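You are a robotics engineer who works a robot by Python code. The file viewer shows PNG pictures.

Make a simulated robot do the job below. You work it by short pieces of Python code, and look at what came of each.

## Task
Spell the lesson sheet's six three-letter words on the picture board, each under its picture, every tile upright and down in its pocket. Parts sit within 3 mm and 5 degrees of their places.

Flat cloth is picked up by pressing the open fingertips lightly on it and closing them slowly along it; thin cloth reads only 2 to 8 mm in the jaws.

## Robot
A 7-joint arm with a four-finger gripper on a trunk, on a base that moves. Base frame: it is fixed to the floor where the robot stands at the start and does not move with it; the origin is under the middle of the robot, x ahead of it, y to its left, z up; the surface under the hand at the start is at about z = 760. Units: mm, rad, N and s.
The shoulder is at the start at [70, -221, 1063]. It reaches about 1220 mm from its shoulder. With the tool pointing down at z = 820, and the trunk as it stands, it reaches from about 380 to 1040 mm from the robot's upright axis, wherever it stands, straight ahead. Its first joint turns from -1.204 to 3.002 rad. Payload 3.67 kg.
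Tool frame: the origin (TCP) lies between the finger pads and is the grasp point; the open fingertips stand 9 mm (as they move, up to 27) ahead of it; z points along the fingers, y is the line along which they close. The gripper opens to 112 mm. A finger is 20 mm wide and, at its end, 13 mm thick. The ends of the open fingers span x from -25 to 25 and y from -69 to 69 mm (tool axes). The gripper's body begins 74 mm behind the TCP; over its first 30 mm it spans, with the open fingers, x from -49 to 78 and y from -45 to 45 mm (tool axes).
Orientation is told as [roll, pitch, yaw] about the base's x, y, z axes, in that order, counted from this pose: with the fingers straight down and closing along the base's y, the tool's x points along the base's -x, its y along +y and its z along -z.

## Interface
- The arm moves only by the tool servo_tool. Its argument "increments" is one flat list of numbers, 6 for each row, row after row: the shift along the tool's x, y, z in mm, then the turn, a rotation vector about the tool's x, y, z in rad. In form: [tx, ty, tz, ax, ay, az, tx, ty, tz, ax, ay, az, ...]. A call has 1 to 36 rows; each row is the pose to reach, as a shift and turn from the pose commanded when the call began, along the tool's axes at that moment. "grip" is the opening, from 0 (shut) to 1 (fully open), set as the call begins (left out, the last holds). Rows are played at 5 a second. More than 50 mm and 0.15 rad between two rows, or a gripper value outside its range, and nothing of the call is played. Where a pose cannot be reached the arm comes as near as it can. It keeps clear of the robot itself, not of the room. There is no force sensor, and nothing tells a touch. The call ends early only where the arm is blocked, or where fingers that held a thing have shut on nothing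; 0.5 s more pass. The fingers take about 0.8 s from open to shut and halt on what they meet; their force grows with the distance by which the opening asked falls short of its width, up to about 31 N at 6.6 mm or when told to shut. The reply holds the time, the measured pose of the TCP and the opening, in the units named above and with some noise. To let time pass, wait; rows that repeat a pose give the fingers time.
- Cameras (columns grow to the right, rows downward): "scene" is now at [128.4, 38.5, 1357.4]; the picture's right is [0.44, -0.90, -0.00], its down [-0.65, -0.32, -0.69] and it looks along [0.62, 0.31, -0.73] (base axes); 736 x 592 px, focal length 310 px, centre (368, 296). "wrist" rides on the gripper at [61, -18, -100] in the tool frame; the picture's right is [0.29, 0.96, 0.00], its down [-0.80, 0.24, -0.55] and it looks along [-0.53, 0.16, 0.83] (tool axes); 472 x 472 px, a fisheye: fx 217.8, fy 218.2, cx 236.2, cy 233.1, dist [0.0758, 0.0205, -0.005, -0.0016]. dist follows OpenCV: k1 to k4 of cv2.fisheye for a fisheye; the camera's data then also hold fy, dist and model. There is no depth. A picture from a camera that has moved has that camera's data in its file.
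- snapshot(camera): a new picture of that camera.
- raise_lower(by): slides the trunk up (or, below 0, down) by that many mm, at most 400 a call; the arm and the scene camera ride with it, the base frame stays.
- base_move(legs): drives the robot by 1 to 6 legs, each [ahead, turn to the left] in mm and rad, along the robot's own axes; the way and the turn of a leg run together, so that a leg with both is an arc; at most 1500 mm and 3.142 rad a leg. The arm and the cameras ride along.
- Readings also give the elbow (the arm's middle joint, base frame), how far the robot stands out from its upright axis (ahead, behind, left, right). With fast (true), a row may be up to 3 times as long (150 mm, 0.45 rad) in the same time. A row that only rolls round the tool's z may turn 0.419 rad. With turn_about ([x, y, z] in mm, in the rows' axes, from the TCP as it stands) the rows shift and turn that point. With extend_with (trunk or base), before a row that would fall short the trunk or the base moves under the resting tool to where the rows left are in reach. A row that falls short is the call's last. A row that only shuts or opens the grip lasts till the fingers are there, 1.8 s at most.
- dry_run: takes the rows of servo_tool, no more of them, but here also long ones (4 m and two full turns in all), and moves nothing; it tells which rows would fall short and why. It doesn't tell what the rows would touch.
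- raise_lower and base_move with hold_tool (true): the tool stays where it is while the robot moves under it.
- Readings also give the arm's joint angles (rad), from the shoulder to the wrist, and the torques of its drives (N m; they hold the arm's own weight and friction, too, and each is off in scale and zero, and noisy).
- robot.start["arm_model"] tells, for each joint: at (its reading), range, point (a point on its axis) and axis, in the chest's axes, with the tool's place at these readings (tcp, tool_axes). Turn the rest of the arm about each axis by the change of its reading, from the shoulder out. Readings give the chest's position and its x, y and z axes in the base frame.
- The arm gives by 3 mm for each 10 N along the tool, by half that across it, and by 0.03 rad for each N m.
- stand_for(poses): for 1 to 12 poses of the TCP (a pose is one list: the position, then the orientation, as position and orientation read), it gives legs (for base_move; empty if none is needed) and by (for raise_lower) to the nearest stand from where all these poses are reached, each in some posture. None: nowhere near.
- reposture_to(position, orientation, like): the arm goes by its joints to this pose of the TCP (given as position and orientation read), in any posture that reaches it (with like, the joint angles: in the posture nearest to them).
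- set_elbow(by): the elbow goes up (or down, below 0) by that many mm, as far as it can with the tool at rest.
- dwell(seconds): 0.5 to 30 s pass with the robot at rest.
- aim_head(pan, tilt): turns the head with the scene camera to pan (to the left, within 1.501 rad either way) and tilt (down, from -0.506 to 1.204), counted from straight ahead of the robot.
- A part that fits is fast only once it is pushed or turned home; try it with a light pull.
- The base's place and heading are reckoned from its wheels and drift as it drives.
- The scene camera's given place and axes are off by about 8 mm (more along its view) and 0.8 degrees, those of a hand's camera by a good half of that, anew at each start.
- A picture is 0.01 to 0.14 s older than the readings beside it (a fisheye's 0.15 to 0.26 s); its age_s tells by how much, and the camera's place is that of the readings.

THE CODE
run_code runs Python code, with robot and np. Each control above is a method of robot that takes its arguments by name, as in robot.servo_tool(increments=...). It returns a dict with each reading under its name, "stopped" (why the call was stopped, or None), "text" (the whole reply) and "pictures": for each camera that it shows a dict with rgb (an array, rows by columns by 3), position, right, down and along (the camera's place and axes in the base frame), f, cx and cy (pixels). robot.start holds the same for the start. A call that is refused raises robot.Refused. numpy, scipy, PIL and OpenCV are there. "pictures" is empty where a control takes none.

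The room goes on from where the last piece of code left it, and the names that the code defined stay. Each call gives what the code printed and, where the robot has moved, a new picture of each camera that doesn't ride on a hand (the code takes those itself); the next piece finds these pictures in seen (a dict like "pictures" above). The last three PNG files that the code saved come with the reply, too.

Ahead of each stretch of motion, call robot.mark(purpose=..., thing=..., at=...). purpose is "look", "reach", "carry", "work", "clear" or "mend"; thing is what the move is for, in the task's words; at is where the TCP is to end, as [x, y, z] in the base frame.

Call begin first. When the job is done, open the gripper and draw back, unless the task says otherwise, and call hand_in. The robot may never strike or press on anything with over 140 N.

Request:
begin()

```text
The code runs in /workdir/runs/start0.
clock: 0.0
position: [519.3, 143.8, 1064.9]
orientation: [-0.002, 0.001, -0.001]
width: 111.9
joint angles: [2.847, -0.082, 0.745, 1.957, -0.178, -0.92, 0.846]
joint torques: [23.25, 17.51, 3.12, -14.06, -0.16, 0.39, 0.01]
elbow: [248.2, -157.8, 1549.8]
trunk travel left (down, up): [-511.0, 329.0]
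robot x, y, heading: [3.4, -1.2, -0.0]
stands out: [587.0, 280.0, 300.0, 300.0]
chest position: [1.1, -0.4, 1062.1]
chest axes: [[1.0, 0.0, -0.0001], [0.0, 1.0, 0.0001], [0.0001, -0.0001, 1.0]]
head pan, tilt: [0.459, 0.812]
at 0 s; pictures: scene
```

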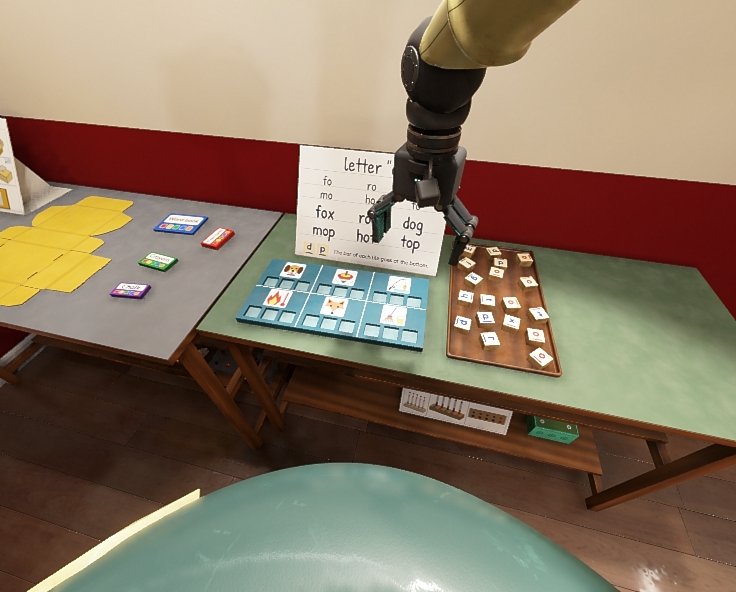

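```python
import cv2, numpy as np
from PIL import Image
print({k:v for k,v in robot.start.items() if k not in('pictures','text')})
s=robot.snapshot(camera='scene'); w=robot.snapshot(camera='wrist')
S0=s['pictures']['scene']; W0=w['pictures']['wrist']
for P in (S0,W0): print({k:v for k,v in P.items() if k!='rgb'})
def crop(P,x0,y0,x1,y1,sc,name):
    im=P['rgb'] if isinstance(P,dict) else P
    c=cv2.resize(np.ascontiguousarray(im[y0:y1,x0:x1]),None,fx=sc,fy=sc,interpolation=cv2.INTER_CUBIC)
    Image.fromarray(c).save(name)
crop(S0,225,135,455,365,5,'a.png')
crop(S0,435,230,575,385,7,'b.png')
crop(W0,0,0,472,472,2.5,'c.png')
```

```text
{'stopped': None, 'clock': 0.0, 'position': [519.3, 143.8, 1064.9], 'orientation': [-0.002, 0.001, -0.001], 'width': 111.9, 'joint angles': [2.847, -0.082, 0.745, 1.957, -0.178, -0.92, 0.846], 'joint torques': [23.25, 17.51, 3.12, -14.06, -0.16, 0.39, 0.01], 'elbow': [248.2, -157.8, 1549.8], 'trunk travel left (down, up)': [-511.0, 329.0], 'robot x, y, heading': [3.4, -1.2, -0.0], 'stands out': [587.0, 280.0, 300.0, 300.0], 'chest position': [1.1, -0.4, 1062.1], 'chest axes': [[1.0, 0.0, -0.0001], [0.0, 1.0, 0.0001], [0.0001, -0.0001, 1.0]], 'head pan, tilt': [0.459, 0.812], 'arm_model': {'at': [2.84611, -0.08116, 0.7456, 1.95704, -0.1775, -0.91944, 0.84614], 'range': [[-1.15192, 2.96706], [-0.40143, 2.56563], [-2.56563, 2.56563], [0.03491, 2.51327], [-2.86234, 2.86234], [-2.00713, 2.00713], [-3.00197, 3.00197]], 'point': [[69.9, -136.0, 0.1], [69.9, -221.4, 0.1], [115.1, -208.7, 148.9], [245.8, -154.4, 486.2], [346.1, -50.8, 421.7], [518.0, 143.6, 223.9], [518.1, 143.6, 168.9]], 'axis': [[0.0, -1.0, 0.0001], [0.9567, 0.0, -0.2911], [0.2901, 0.0813, 0.9535], [-0.6664, 0.7323, 0.1403], [0.5269, 0.5957, -0.6061], [0.7491, -0.6624, 0.0002],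 [0.0002, 0.0, -1.0]], 'slides': [False, False, False, False, False, False, False], 'tcp': [518.1, 143.6, 2.4], 'tool_axes': [[-1.0, -0.0005, -0.0002], [-0.0005, 1.0, 0.0], [0.0002, 0.0, -1.0]]}}
{'position': array([ 128.4,   38.5, 1357.4]), 'right': array([ 4.433e-01, -8.964e-01, -2.000e-04]), 'down': array([-0.6503, -0.3215, -0.6883]), 'along': array([ 0.6169,  0.3052, -0.7254]), 'f': 310.2, 'cx': 368.0, 'cy': 296.0, 'age_s': 0.026}
{'position': array([ 458.6,  125.2, 1165.6]), 'right': array([-2.878e-01,  9.577e-01, -3.000e-04]), 'down': array([0.7973, 0.2398, 0.5539]), 'along': array([ 0.5305,  0.1592, -0.8326]), 'f': 217.8, 'cx': 236.2, 'cy': 233.1, 'fy': 218.2, 'dist': array([ 0.0758,  0.0205, -0.005 , -0.0016]), 'model': 'fisheye', 'age_s': 0.202}
at 0 s; pictures: a.png, b.png, c.png
```

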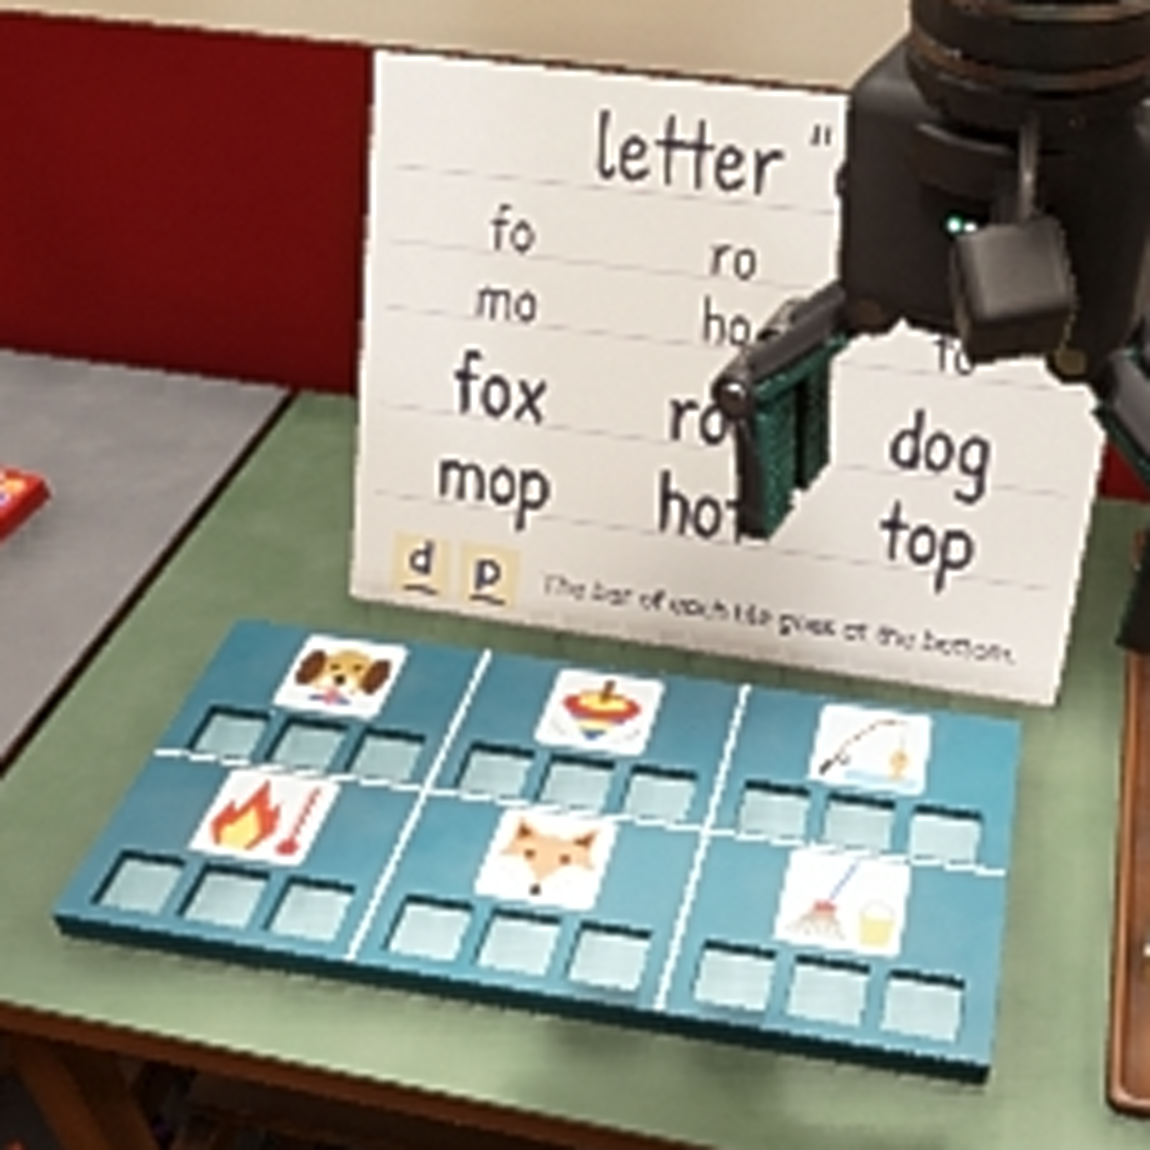

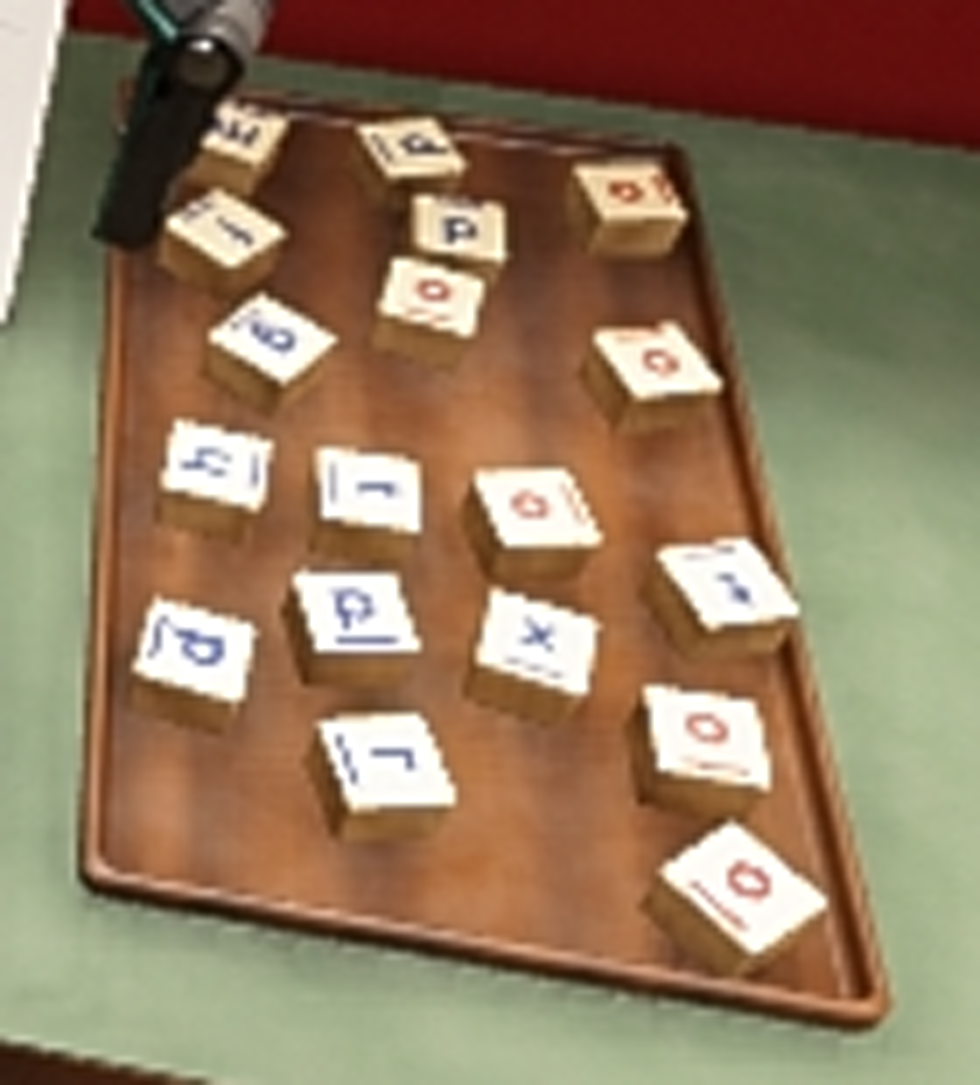

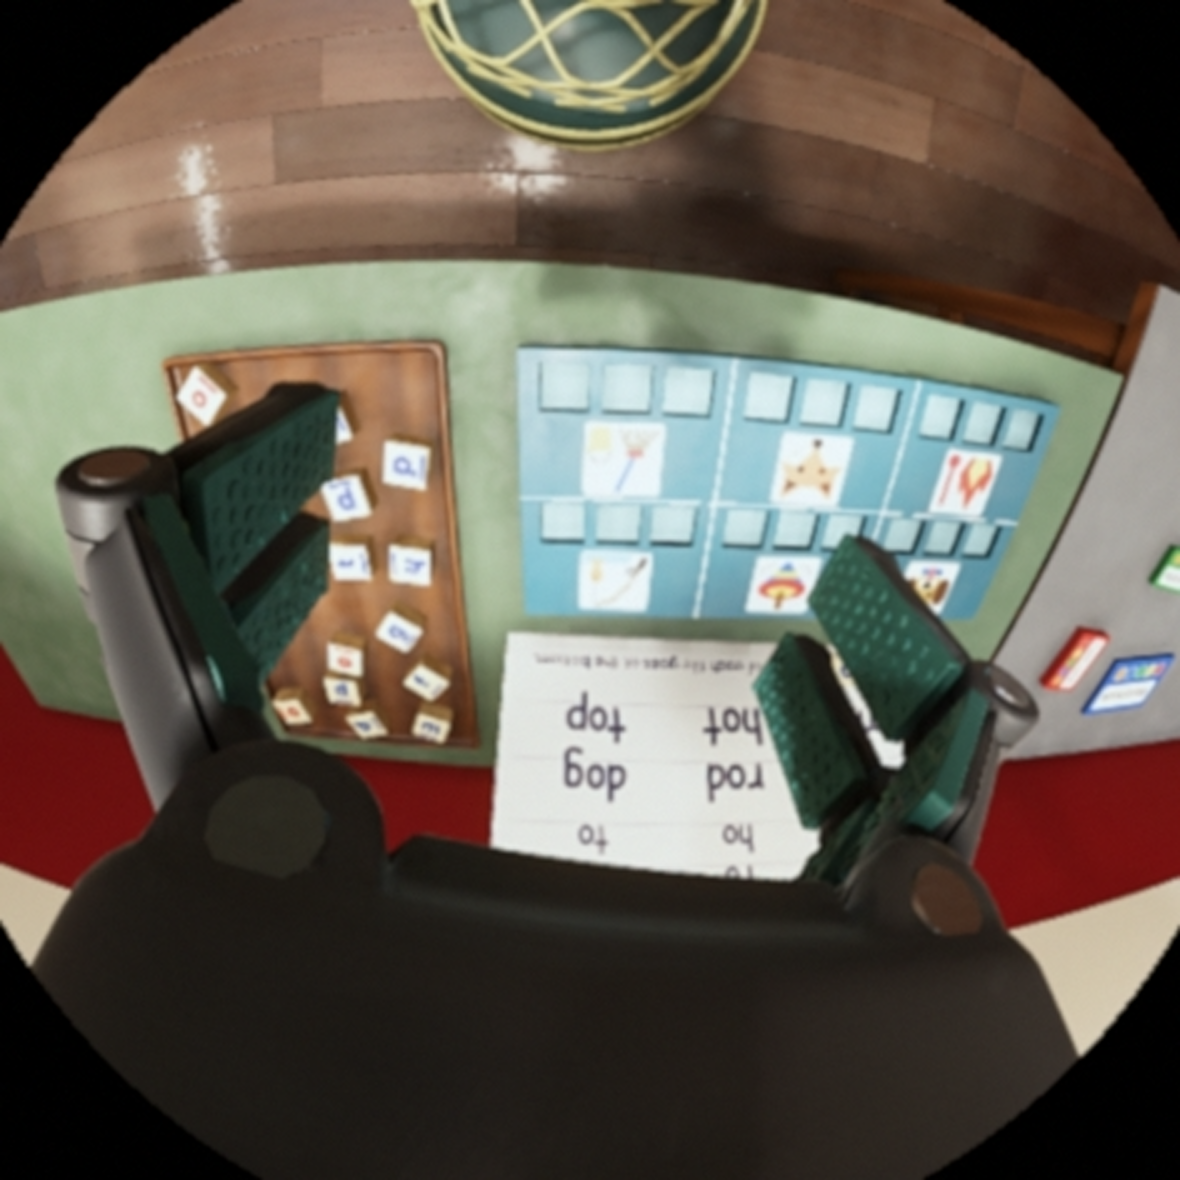

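```python
from scipy.spatial.transform import Rotation as Rot
from scipy.optimize import least_squares
def camR(P): return np.array([P['right'],P['down'],P['along']],float)
def proj(P,X):
    X=np.asarray(X,float); c=(X-np.asarray(P['position']))@camR(P).T
    if P.get('model')=='fisheye':
        r=np.hypot(c[...,0],c[...,1]); th=np.arctan2(r,c[...,2]); k=P['dist']
        td=th*(1+k[0]*th**2+k[1]*th**4+k[2]*th**6+k[3]*th**8)
        s=td/np.maximum(r,1e-9)
        return np.stack([P['cx']+P['f']*c[...,0]*s,P['cy']+P['fy']*c[...,1]*s],-1)
    return np.stack([P['cx']+P['f']*c[...,0]/c[...,2],P['cy']+P['f']*c[...,1]/c[...,2]],-1)
def ray(P,uv):
    uv=np.asarray(uv,float)
    if P.get('model')=='fisheye':
        x=(uv[...,0]-P['cx'])/P['f']; y=(uv[...,1]-P['cy'])/P['fy']; td=np.hypot(x,y); th=td.copy(); k=P['dist']
        for _ in range(12):
            th=th-(th*(1+k[0]*th**2+k[1]*th**4+k[2]*th**6+k[3]*th**8)-td)/(1+3*k[0]*th**2+5*k[1]*th**4+7*k[2]*th**6+9*k[3]*th**8)
        s=np.sin(th)/np.maximum(td,1e-9); c=np.stack([x*s,y*s,np.cos(th)],-1)
    else:
        c=np.stack([(uv[...,0]-P['cx'])/P['f'],(uv[...,1]-P['cy'])/P['f'],np.ones(uv.shape[:-1])],-1); c/=np.linalg.norm(c,axis=-1,keepdims=True)
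    return c@camR(P)
def onz(P,uv,z):
    d=ray(P,uv); p=np.asarray(P['position']); return p+d*((z-p[2])/d[...,2])[...,None]
def tri(obs):
    A=np.zeros((3,3));b=np.zeros(3)
    for P,uv in obs:
        d=ray(P,uv);M=np.eye(3)-np.outer(d,d);A+=M;b+=M@P['position']
    X=np.linalg.solve(A,b); return X,[np.round(proj(P,X)-uv,1) for P,uv in obs]
def ortho(P,x0,x1,y0,y1,z,sc=2,grid=50,name=None):
    # picture: up = +x, right = -y
    xs=x1-(np.arange(int((x1-x0)*sc))+.5)/sc; ys=y1-(np.arange(int((y1-y0)*sc))+.5)/sc
    X,Y=np.meshgrid(xs,ys,indexing='ij'); uv=proj(P,np.stack([X,Y,np.full_like(X,z)],-1)).astype(np.float32)
    im=cv2.remap(np.ascontiguousarray(P['rgb']),uv[...,0],uv[...,1],cv2.INTER_CUBIC)
    if grid:
        for x in range(int(np.ceil(x0/grid)*grid),int(x1),grid):
            r=int((x1-x)*sc); cv2.line(im,(0,r),(14,r),(255,255,0),1); cv2.putText(im,str(x),(16,r+4),0,.45,(255,255,0),1)
            for y in range(int(np.ceil(y0/grid)*grid),int(y1),grid):
                cv2.drawMarker(im,(int((y1-y)*sc),r),(255,0,255),cv2.MARKER_CROSS,7,1)
        for y in range(int(np.ceil(y0/grid)*grid),int(y1),grid):
            c=int((y1-y)*sc); cv2.putText(im,str(y),(c-14,14),0,.45,(255,255,0),1)
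    if name: Image.fromarray(im).save(name)
    return im
# matches
for nm,a,b in [('board NR',(225+988/5,135+1066/5),(518/2.5,348/2.5)),('board FR',(225+1020/5,135+720/5),(527/2.5,615/2.5)),('board NL',(225+55/5,135+915/5),(1058/2.5,406/2.5)),
  ('p',(435+195/7,230+648/7),(406/2.5,465/2.5)),('h',(435+217/7,230+466/7),(410/2.5,565/2.5)),('o',(435+742/7,230+886/7),(202/2.5,395/2.5)),('g',(435+272/7,230+340/7),(400/2.5,632/2.5))]:
    print(nm,tri([(S0,np.array(a)-.5),(W0,np.array(b)-.5)]))
ortho(S0,430,900,-200,650,778,1.5,50,'a.png');ortho(W0,430,900,-200,650,778,1.5,50,'b.png');
```

```text
board NR (array([529.40499636,  99.07902516, 785.51094371]), [array([ 2.2, -0. ]), array([ 2.8, -0.4])])
board FR (array([737.2446734 , 156.17841281, 795.83312845]), [array([ 1.8, -0.4]), array([ 2.2, -0.7])])
board NL (array([417.10635646, 539.70087862, 770.26801337]), [array([0.9, 1.1]), array([1.2, 1. ])])
p (array([627.25475434,  39.09134454, 801.08243864]), [array([ 1.9, -0.6]), array([ 2.2, -1. ])])
h (array([708.46092966,  53.29062724, 805.37012496]), [array([ 1.7, -0.9]), array([ 1.9, -1.3])])
o (array([ 608.2525445 , -129.15876972,  803.2802026 ]), [array([ 1.6, -1. ]), array([ 1.6, -1.2])])
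g (array([774.74781746,  51.80281836, 811.34810531]), [array([ 1.3, -1. ]), array([ 1.4, -1.3])])
at 0 s; pictures: a.png, b.png
```

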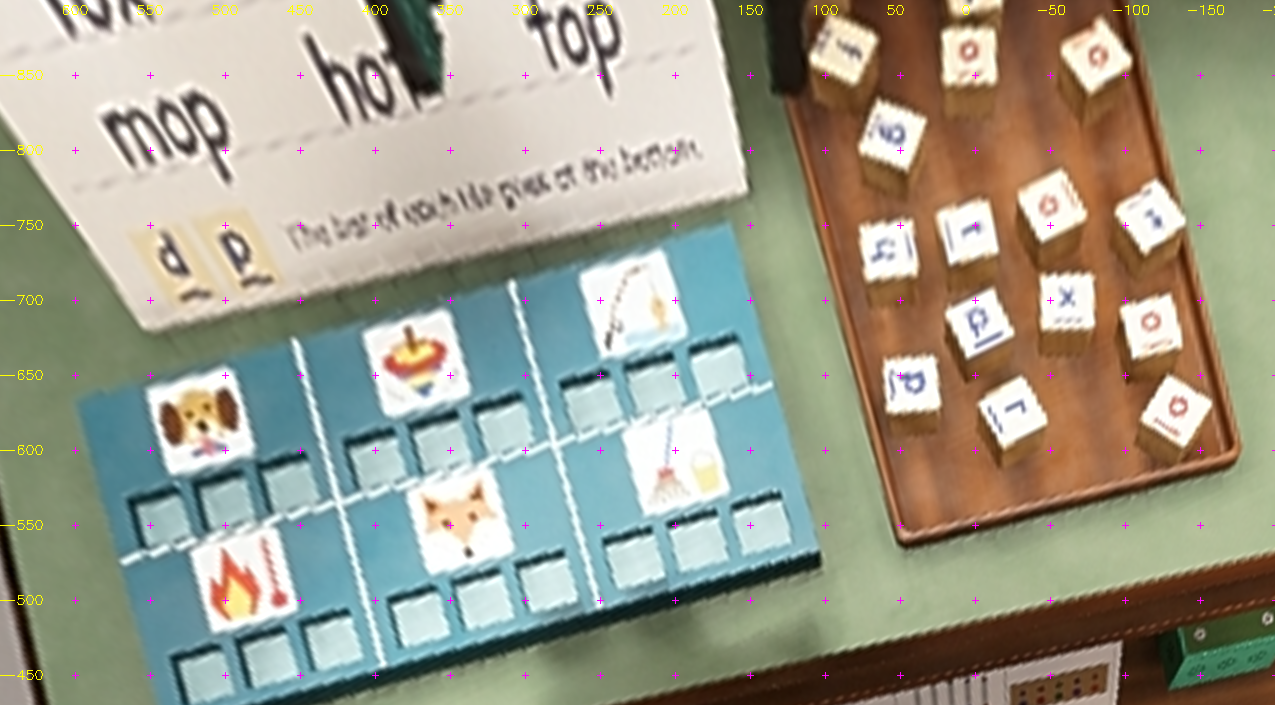

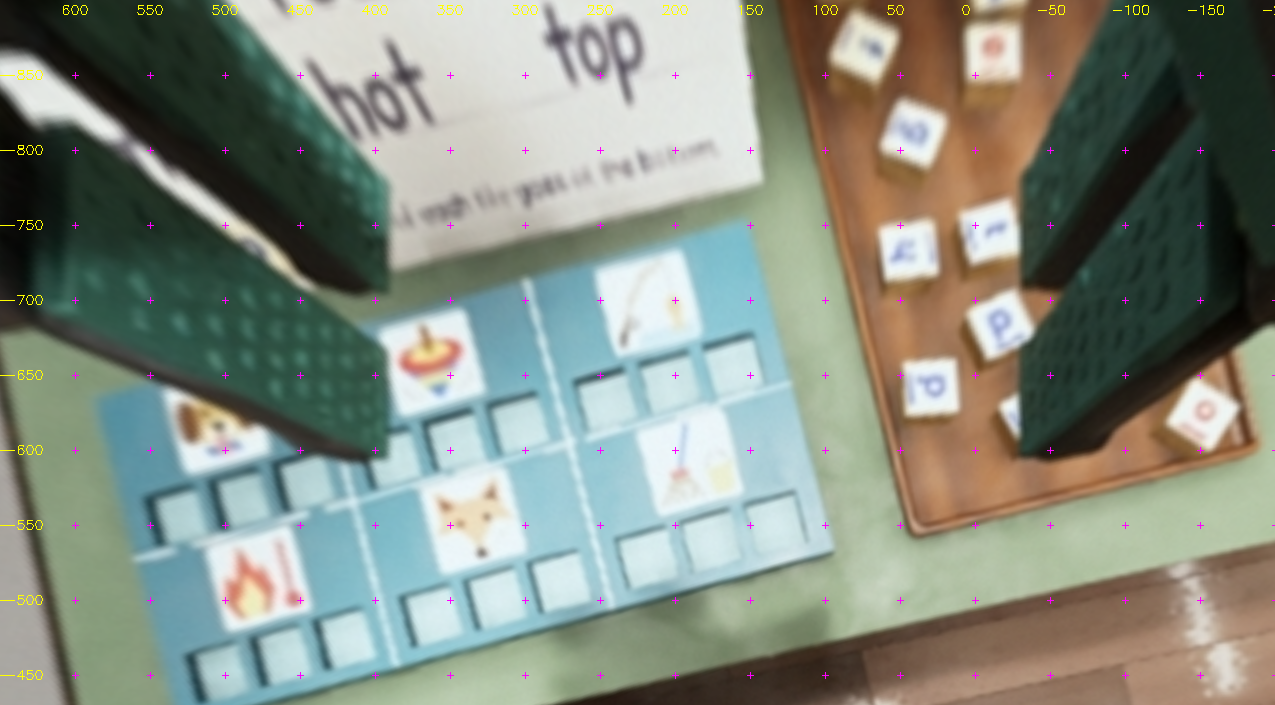

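```python
def snap(cam,n=4):
    rs=[robot.snapshot(camera=cam) for _ in range(n)]
    Ps=[r['pictures'][cam] for r in rs]; P=dict(Ps[-1])
    P['rgb']=np.clip(np.mean([p['rgb'].astype(float) for p in Ps],0)+.5,0,255).astype(np.uint8)
    for k in('position','right','down','along'): P[k]=np.mean([p[k] for p in Ps],0)
    P['raw']=[{k:v for k,v in r.items() if k!='pictures'} for r in rs]; P['cams']=[p['position'] for p in Ps]
    return P
S0=snap('scene',6);W0=snap('wrist',6)
print(W0['raw'][0]); print(W0['cams']); print([r.get('position') for r in W0['raw']])
a=ortho(S0,520,1100,-200,200,785,1.8,50);b=ortho(W0,520,1100,-200,200,785,1.8,50)
Image.fromarray(np.hstack([a,b])).save('a.png')
crop(S0,330,280,430,360,12,'b.png')
```

```text
{'stopped': None, 'text': 'taken', 'taken': ''}
[array([ 458.6,  125.2, 1165.6]), array([ 458.6,  125.2, 1165.6]), array([ 458.6,  125.2, 1165.6]), array([ 458.6,  125.2, 1165.6]), array([ 458.6,  125.2, 1165.6]), array([ 458.6,  125.2, 1165.6])]
[None, None, None, None, None, None]
at 0 s; pictures: a.png, b.png
```

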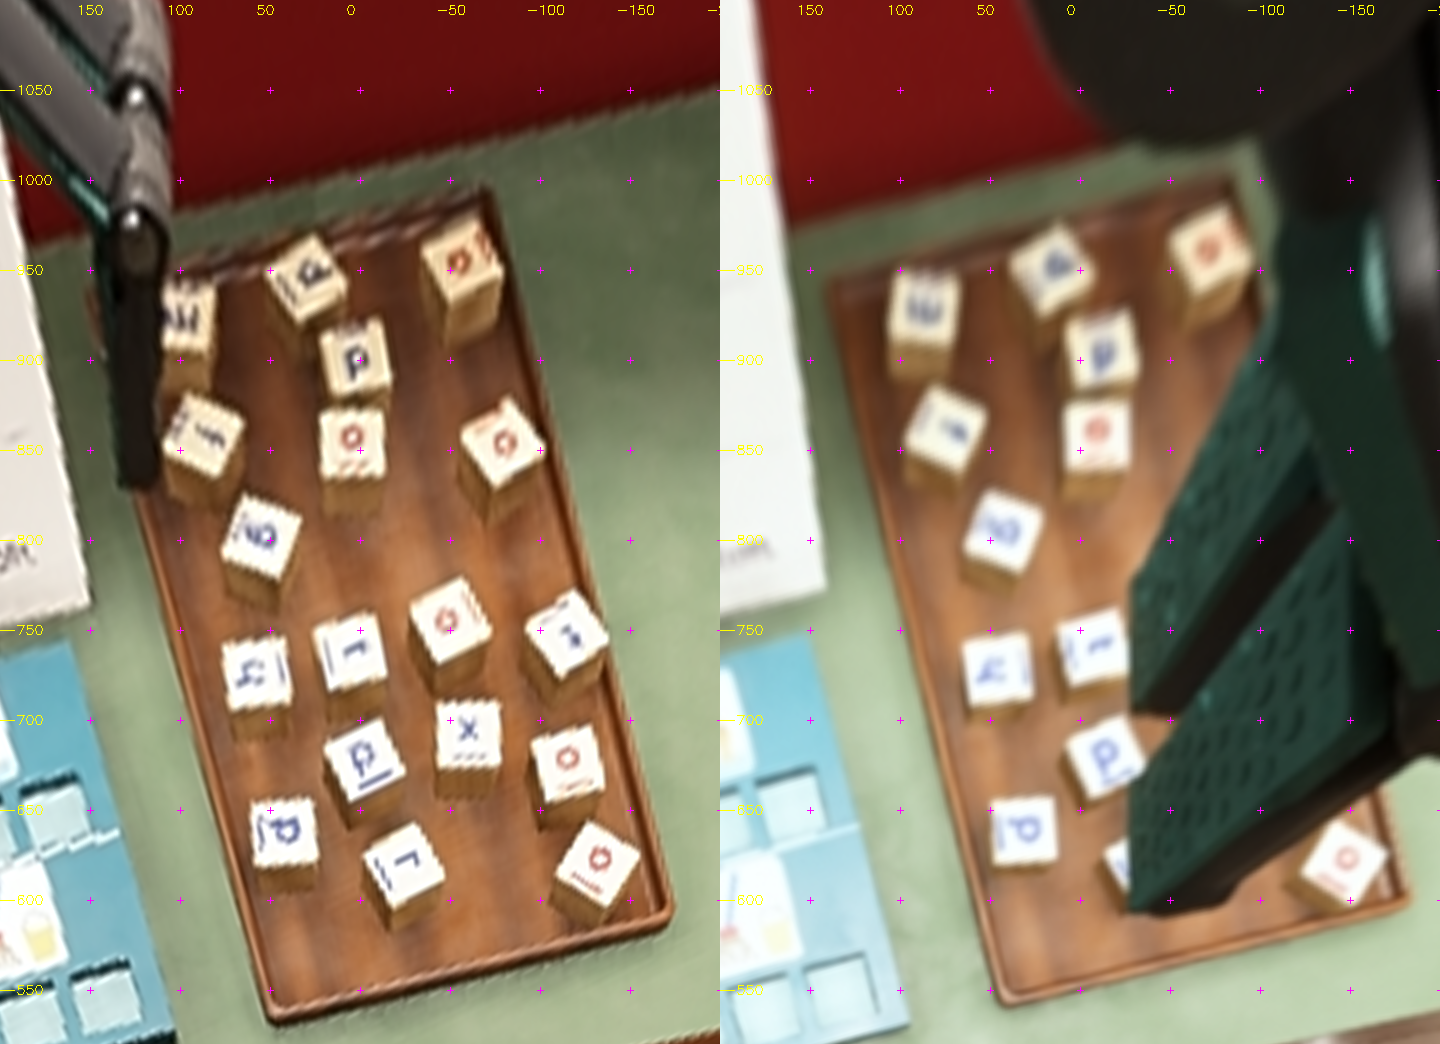

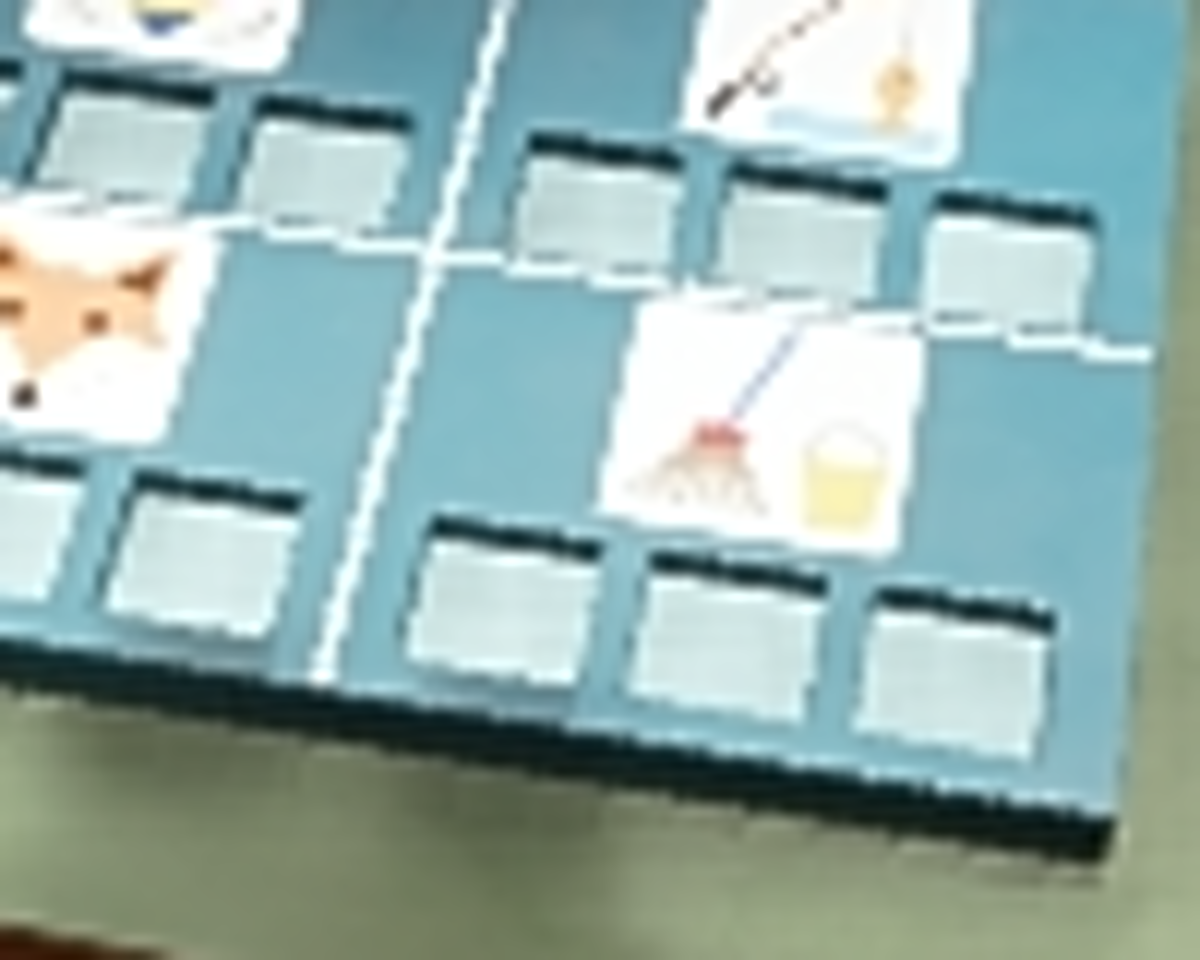

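```python
from scipy.ndimage import map_coordinates, gaussian_filter1d
D=np.pi/180
T={'p1':[638,42,-88],'r':[616,-23,-62],'o1':[620,-132,-35],'d1':[677,-2,25],'x':[692,-60,0],'o2':[675,-115,13],'h':[726,57,95],'t1':[737,5,-77],
'o3':[755,-50,118],'t2':[747,-115,-145],'g':[802,55,-113],'f':[858,87,-118],'o4':[855,4,0],'o5':[853,-79,-148],'d2':[902,3,-172],'m':[925,99,180],'p2':[944,29,-55],'o6':[955,-57,120]}
T={k:np.array([v[0],v[1],v[2]*D]) for k,v in T.items()}
def R2(a): return np.array([[np.cos(a),-np.sin(a)],[np.sin(a),np.cos(a)]])
def sq(t,s,z=None):
    c=np.array([[1,1],[1,-1],[-1,-1],[-1,1]])*s/2@R2(t[2]).T+t[:2]
    return c if z is None else np.c_[c,np.full(4,z)]
def edgepts(P,F,A,B,n,out,rng,sign,thr,m=0.15,mask=None):
    # A,B 3D ends; out: 3D outward normal; sign=+1: F falls going outward; returns pixels
    ts=np.linspace(m,1-m,n); X=A+(B-A)*ts[:,None]; u=proj(P,X); tg=proj(P,X+(B-A)*1e-3)-u; tg/=np.linalg.norm(tg,axis=1,keepdims=True)
    nn=np.c_[-tg[:,1],tg[:,0]]; o=proj(P,X+out*.1)-u; nn*=np.sign((nn*o).sum(1))[:,None]
    s=np.arange(-rng-1,rng+1.01,.25); res=[];H,W=F.shape
    for i in range(n):
        q=u[i]+s[:,None]*nn[i]
        if q.min()<1 or q[:,0].max()>W-2 or q[:,1].max()>H-2: continue
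        if mask is not None and mask[np.round(q[:,1]).astype(int),np.round(q[:,0]).astype(int)].any(): continue
        v=map_coordinates(F,[q[:,1],q[:,0]],order=1); g=-gaussian_filter1d(v,2.5,order=1,mode='nearest')*4
        g=np.abs(g) if sign==0 else g*sign
        j=np.argmax(g[4:-4])+4
        if g[j]<thr or g[j-1]>g[j] or g[j+1]>g[j]: continue
        d=.5*(g[j-1]-g[j+1])/(g[j-1]-2*g[j]+g[j+1]-1e-9)
        res.append(np.r_[u[i]+(s[j]+d*.25)*nn[i],nn[i],ts[i],g[j]])
    return np.array(res).reshape(-1,6)
def tile_edges(P,t,z,s,rng,mask=None,n=9,thr=12):
    F=P['rgb'][...,2].astype(float); C=sq(t,s,z); E=[]
    for i in range(4):
        A,B=C[i],C[(i+1)%4]; o=(A+B)/2-C.mean(0); o/=np.linalg.norm(o)
        e=edgepts(P,F,A,B,n,o,rng,1,thr,mask=mask); E.append(np.c_[e,np.full(len(e),i)])
    return np.vstack(E)
def edge_res(P,C,E):
    i=E[:,6].astype(int); X=C[i]+(C[(i+1)%4]-C[i])*E[:,4:5]
    return ((E[:,:2]-proj(P,X))*E[:,2:4]).sum(1)
def fit_tile(P,t,z,s=36,rngs=(2.5,1.5,1.2),mask=None,n=9,ws=.3):
    p=np.r_[t,s]
    for r in rngs:
        E=tile_edges(P,p[:3],z,p[3],r,mask,n); p0=p.copy()
        f=lambda q:np.r_[edge_res(P,sq(q[:3],q[3],z),E),(q[3]-s)*ws,(q[:3]-p0[:3])*[.01,.01,.1]]
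        o=least_squares(f,p,loss='soft_l1',f_scale=.3); p=o.x
    return p,np.bincount(E[:,6].astype(int),minlength=4),np.sqrt(np.mean(o.fun[:len(E)]**2)) if len(E) else 9
TS={}
im=ortho(S0,520,1020,-200,160,785,2.4,50)
for k,t in T.items():
    p,c,r=fit_tile(S0,t,785); TS[k]=p[:3]; print(k,p[:2].round(1),round(p[2]/D,1),p[3].round(1),c,round(r,2))
    C=sq(p,p[3]); cv2.polylines(im,[np.round(np.c_[160-C[:,1],1020-C[:,0]]*2.4).astype(np.int32)],True,(0,255,0),1)
Image.fromarray(im).save('a.png')
# wall: top of the red band in both views
def plane(P,a,b): n=np.cross(ray(P,np.array(a,float)),ray(P,np.array(b,float))); return n/np.linalg.norm(n)
n=plane(S0,(10,117),(730,184))
for uv in [(20/2.5,870/2.5),(75/2.5,887/2.5),(1020/2.5,925/2.5),(1170/2.5,877/2.5)]:
    d=ray(W0,np.array(uv)); print('wall',W0['position']+d*((S0['position']-W0['position'])@n)/(d@n))
print('table back',onz(S0,np.array([[285.,213],[697,267]]),760)); print('front',onz(S0,np.array([[198.,329],[735,441]]),760))
print('sheet foot',onz(S0,np.array([[295.,254],[436,276]]),762))
for z in (950,1000,1050): print(z,onz(S0,np.array([300.,145]),z))
```

```text
p1 [637.3  42.3] -84.8 35.5 [9 9 9 9] 0.11
r [619.5 -24.4] -60.3 35.5 [9 9 9 9] 0.13
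o1 [ 619.9 -132.1] -32.3 35.5 [9 9 9 9] 0.12
d1 [677.6  -2.7] 26.5 35.1 [9 9 9 9] 0.12
x [691.7 -60.5] 1.3 35.3 [9 9 9 9] 0.17
o2 [ 675.5 -116.1] 14.2 35.4 [9 9 9 9] 0.16
h [725.9  57.1] 97.9 35.7 [9 9 9 9] 0.13
t1 [738.   5.] -76.0 35.4 [9 9 9 9] 0.15
o3 [755.2 -50.3] 117.8 36.3 [9 9 9 9] 0.12
t2 [ 748.4 -115.1] -144.6 35.7 [9 9 9 9] 0.16
g [801.9  54.9] -110.2 36.1 [9 9 9 9] 0.09
f [858.1  87.4] -114.8 36.1 [9 9 9 9] 0.09
o4 [853.7   4.1] 1.5 35.5 [9 9 9 9] 0.16
o5 [854.  -79.4] -145.5 36.0 [9 9 9 9] 0.2
d2 [900.4   2. ] -168.9 34.9 [9 9 9 9] 0.17
m [923.3  97.8] 172.9 32.8 [9 3 9 9] 0.5
p2 [944.6  29.7] -55.8 36.0 [9 9 9 9] 0.12
o6 [955.5 -57. ] 117.9 35.5 [9 9 8 9] 0.15
wall [1073.06002952 -320.31767504 1021.52300393]
wall [1092.93162899 -261.82388502 1008.3812427 ]
wall [899.00444426 800.83474681 986.33734111]
wall [ 864.44033134 1222.3859532   961.04873811]
table back [[ 870.52878055  735.13297391  760.        ]
 [1165.40253365 -517.5292621   760.        ]]
front [[ 356.41498881  608.77344237  760.        ]
 [ 606.03167784 -478.04549719  760.        ]]
sheet foot [[694.09981599 565.63663895 762.        ]
 [789.31306595 151.64620903 762.        ]]
950 [1001.30879104  725.53470175  950.        ]
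1000 [ 894.17712792  641.21527345 1000.        ]
1050 [ 787.04546481  556.89584516 1050.        ]
at 0 s; pictures: a.png
```

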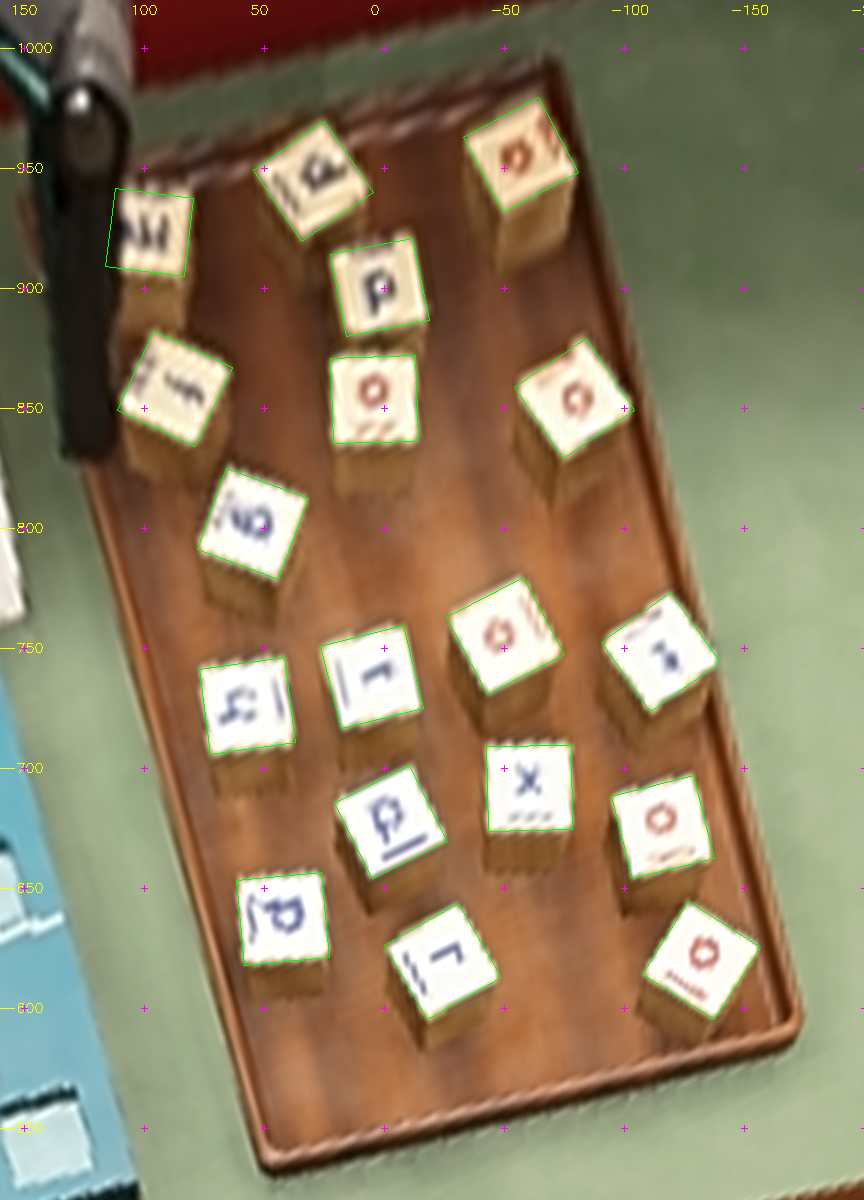

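```python
TS['m']=np.array([923.5,99,178*D])
def polydist(A,B):
    # signed separation of convex polygons
    best=-1e9
    for Pp,Q in((A,B),(B,A)):
        c=Pp.mean(0)
        for i in range(len(Pp)):
            e=Pp[(i+1)%len(Pp)]-Pp[i]; n=np.array([e[1],-e[0]])/np.linalg.norm(e)
            if (Pp[i]-c)@n<0:n=-n
            best=max(best,((Q-Pp[i])@n).min())
    return best
def fingers(xy,yaw,op,th=13):
    return [np.array([[25,s*op/2],[25,s*(op/2+th)],[-25,s*(op/2+th)],[-25,s*op/2]])@R2(yaw).T+xy for s in(1,-1)]
def clear(k,ax,TT,op=44):
    # ax 0: closes left-right (tool yaw = up), ax 1: closes along the tile's up
    F=fingers(TT[k][:2],TT[k][2]+ax*np.pi/2,op)
    return sorted([(round(min(polydist(f,sq(TT[j],36)) for f in F),1),j) for j in TT if j!=k])
for k in TS: print(k,round(TS[k][2]/D),'LR',[(float(a),b) for a,b in clear(k,0,TS) if a<8],'UD',[(float(a),b) for a,b in clear(k,1,TS) if a<8])
crop(W0,10,130,180,330,6,'a.png');crop(W0,280,190,440,380,6,'b.png')
```

```text
p1 -85 LR [(4.3, 'd1')] UD [(-1.4, 'd1'), (6.0, 'r')]
r -60 LR [(7.3, 'd1')] UD [(4.6, 'p1')]
o1 -32 LR [(-2.8, 'o2')] UD [(-2.4, 'o2')]
d1 27 LR [(-0.9, 'x'), (-0.0, 'p1')] UD [(2.9, 't1'), (7.6, 'r')]
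x 1 LR [(-1.3, 'o2'), (-0.9, 'd1')] UD [(4.5, 'o3')]
o2 14 LR [(-2.5, 'x')] UD [(-2.6, 'o1'), (5.0, 'x')]
h 98 LR [] UD [(-1.6, 't1')]
t1 -76 LR [(4.0, 'd1')] UD [(-1.4, 'h'), (1.1, 'o3')]
o3 118 LR [(3.2, 'x')] UD [(-1.0, 't2'), (0.2, 't1')]
t2 -145 LR [(-1.8, 'o3')] UD [(6.8, 'o3')]
g -110 LR [(7.3, 'f'), (7.7, 'o4')] UD [(-1.8, 'f')]
f -115 LR [(5.0, 'm')] UD [(-1.3, 'g')]
o4 2 LR [(6.4, 'd2')] UD [(-9.1, 'd2'), (6.3, 'g')]
o5 -145 LR [] UD []
d2 -169 LR [(-0.3, 'o4'), (0.1, 'p2')] UD [(-10.0, 'o4'), (-7.9, 'p2')]
m 178 LR [] UD [(6.3, 'f')]
p2 -56 LR [(-6.5, 'd2')] UD []
o6 118 LR [] UD []
at 0 s; pictures: a.png, b.png
```

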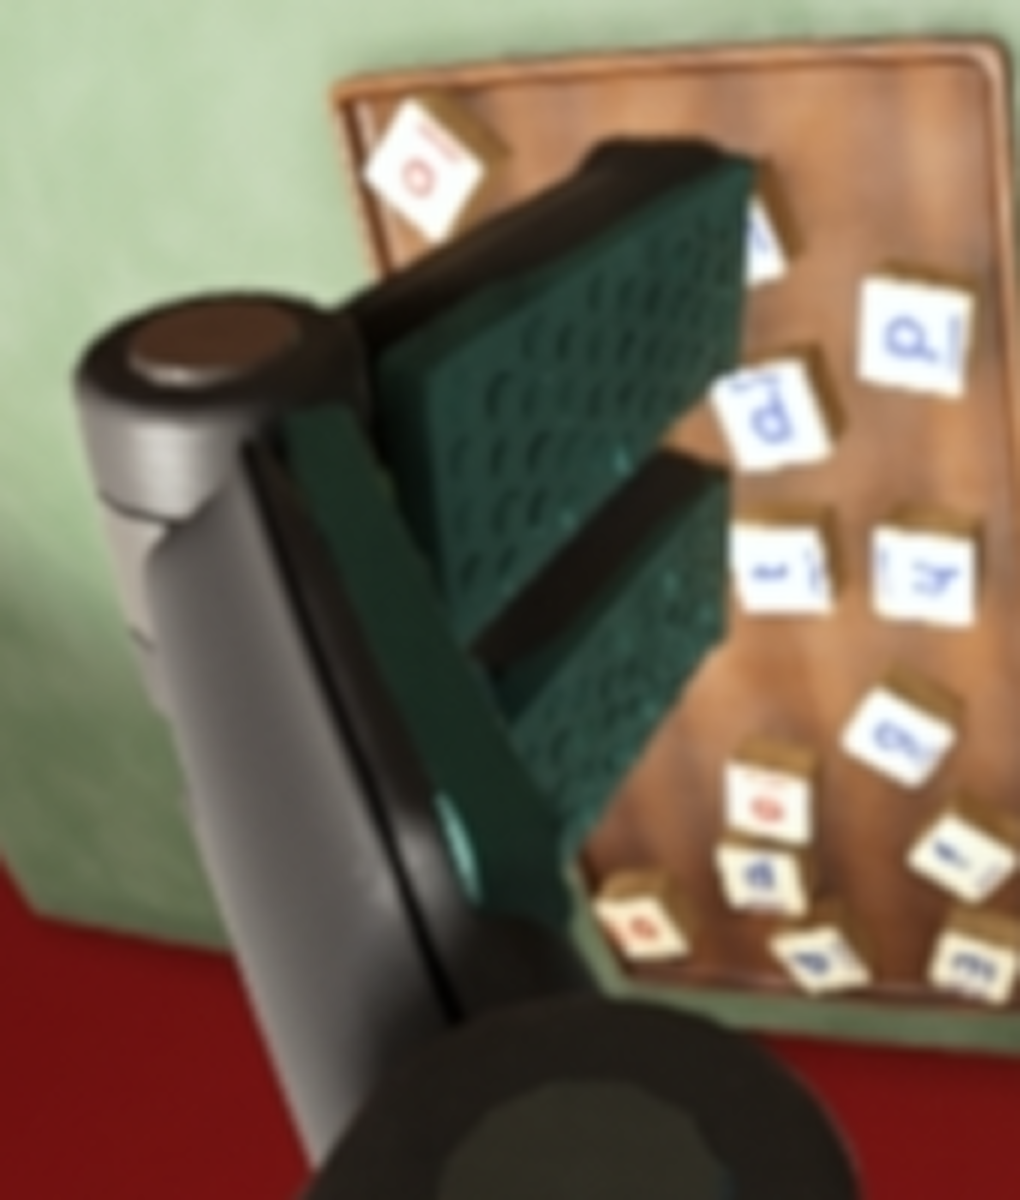

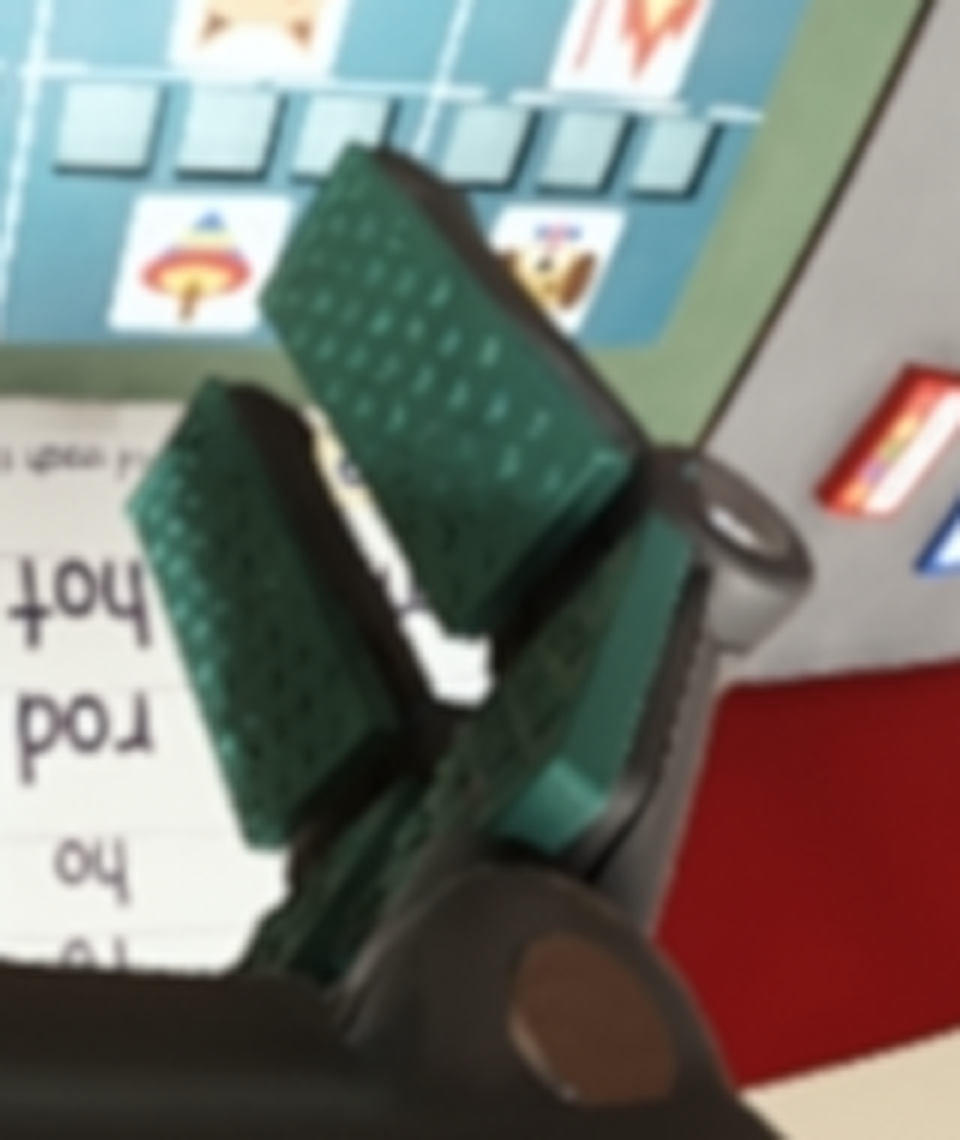

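```python
from scipy.interpolate import CubicSpline, PchipInterpolator
R0=np.diag([-1.,1,-1])
def Rof(o): return Rot.from_euler('xyz',o).as_matrix()@R0
cmd={'p':np.array(robot.start['position'],float),'o':np.zeros(3)}
last=dict(robot.start); LOG=[]
def rows_of(poses):
    Rc=Rof(cmd['o']); out=[]
    for p,o in poses: out+=list(Rc.T@(np.asarray(p)-cmd['p']))+list(Rot.from_matrix(Rc.T@Rof(o)).as_rotvec())
    return [float(v) for v in out]
def play(poses,op=None):
    global last
    kw={} if op is None else {'grip':float(np.clip(op/112,0,1))}
    r=robot.servo_tool(increments=rows_of(poses),**kw)
    cmd['p']=np.array(poses[-1][0],float);cmd['o']=np.array(poses[-1][1],float); last=r
    LOG.append((cmd['p'].copy(),cmd['o'].copy(),{k:v for k,v in r.items() if k!='pictures'}))
    eo=(np.array(r['orientation'])-cmd['o']+np.pi)%(2*np.pi)-np.pi
    print('t',r['clock'],'rows',len(poses),'pos',r['position'],'err',(np.array(r['position'])-cmd['p']).round(1),eo.round(4),'w',r['width'],'q7',r['joint angles'][6],'STOP' if r['stopped'] else '',r['stopped'] or '')
    if r['stopped']: print(r['text']); raise RuntimeError('stopped')
    return r
def timed(Q,v=42,w=.135,acc=16,vend=None):
    # Q: dense path (n x 6); rows with eased start and end
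    d=np.maximum(np.linalg.norm(np.diff(Q[:,:3],axis=0),axis=1)/v,np.linalg.norm(np.diff(Q[:,3:],axis=0),axis=1)/w)+1e-9
    s=np.r_[0,np.cumsum(d)];L=s[-1];a=acc/v
    vm=min(1,np.sqrt(a*L)); ta=vm/a; Tt=L/vm+ta; n=max(1,int(np.ceil(Tt-.05))); t=np.arange(1,n+1)*Tt/n
    ss=np.where(t<ta,.5*a*t**2,np.where(t<Tt-ta,.5*a*ta**2+vm*(t-ta),L-.5*a*(Tt-t)**2))
    W=np.stack([np.interp(ss,s,Q[:,i]) for i in range(6)],1); W[-1]=Q[-1]
    return [(q[:3],q[3:]) for q in W]
def line(p,o,**k):
    o=[0,0,o] if np.isscalar(o) else o
    a=np.r_[cmd['p'],cmd['o']];b=np.r_[p,o]; return timed(a+(b-a)*np.linspace(0,1,50)[:,None],**k)
def wsnap(n=3,tag=''):
    P=snap('wrist',n); P['tp']=np.array(last['position'],float);P['to']=np.array(last['orientation'],float);P['w']=last['width'];P['cp']=cmd['p'].copy();P['co']=cmd['o'].copy();P['tag']=tag;P['q']=last['joint angles']; WS.append(P); return P
WS=[]; W0=wsnap(5,'start')
print(robot.dry_run(increments=rows_of([([610,90,990],[0,0,40*D]),([726,52,805],[0,0,98*D]),([600,300,860],[0,0,50*D]),([450,515,805],[0,0,14*D]),([490,370,805],[0,0,104*D]),([490,370,805],[0,0,194*D]),([700,100,860],[0,0,100*D]),([960,-60,805],[0,0,28*D]),([555,540,805],[0,0,-76*D])]))['text'])
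robot.mark(purpose='reach',thing='tile h',at=[728,52,803])
play(line([615,88,985],42*D)); W1=wsnap(5,'way1')
play(line([700,58,915],86*D),op=47); W2=wsnap(5,'way2')
crop(W1,0,0,472,472,2.5,'a.png');crop(W2,0,0,472,472,2.5,'b.png')
```

```text
would fall short: row 4, 5, 6, 7, 9 (row 4: the arm would meet the robot's body; short by 33.0 mm and 0.087 rad; no clear posture reaches the last pose from here; it does with the tool turned by [0.506, 0.122, 0.0] rad about the base axes; with extend_with the robot looks for a place from which the rows are in reach)
t 2.2 rows 9 pos [614.8, 85.5, 985.2] err [-0.2 -2.5  0.2] [ 0.001  0.002 -0.   ] w 111.9 q7 0.236  
t 4.5 rows 9 pos [700.3, 58.3, 914.9] err [ 0.3  0.3 -0.1] [ 0.001  0.    -0.001] w 47.4 q7 -0.461
at 5 s; pictures: scene, a.png, b.png
```

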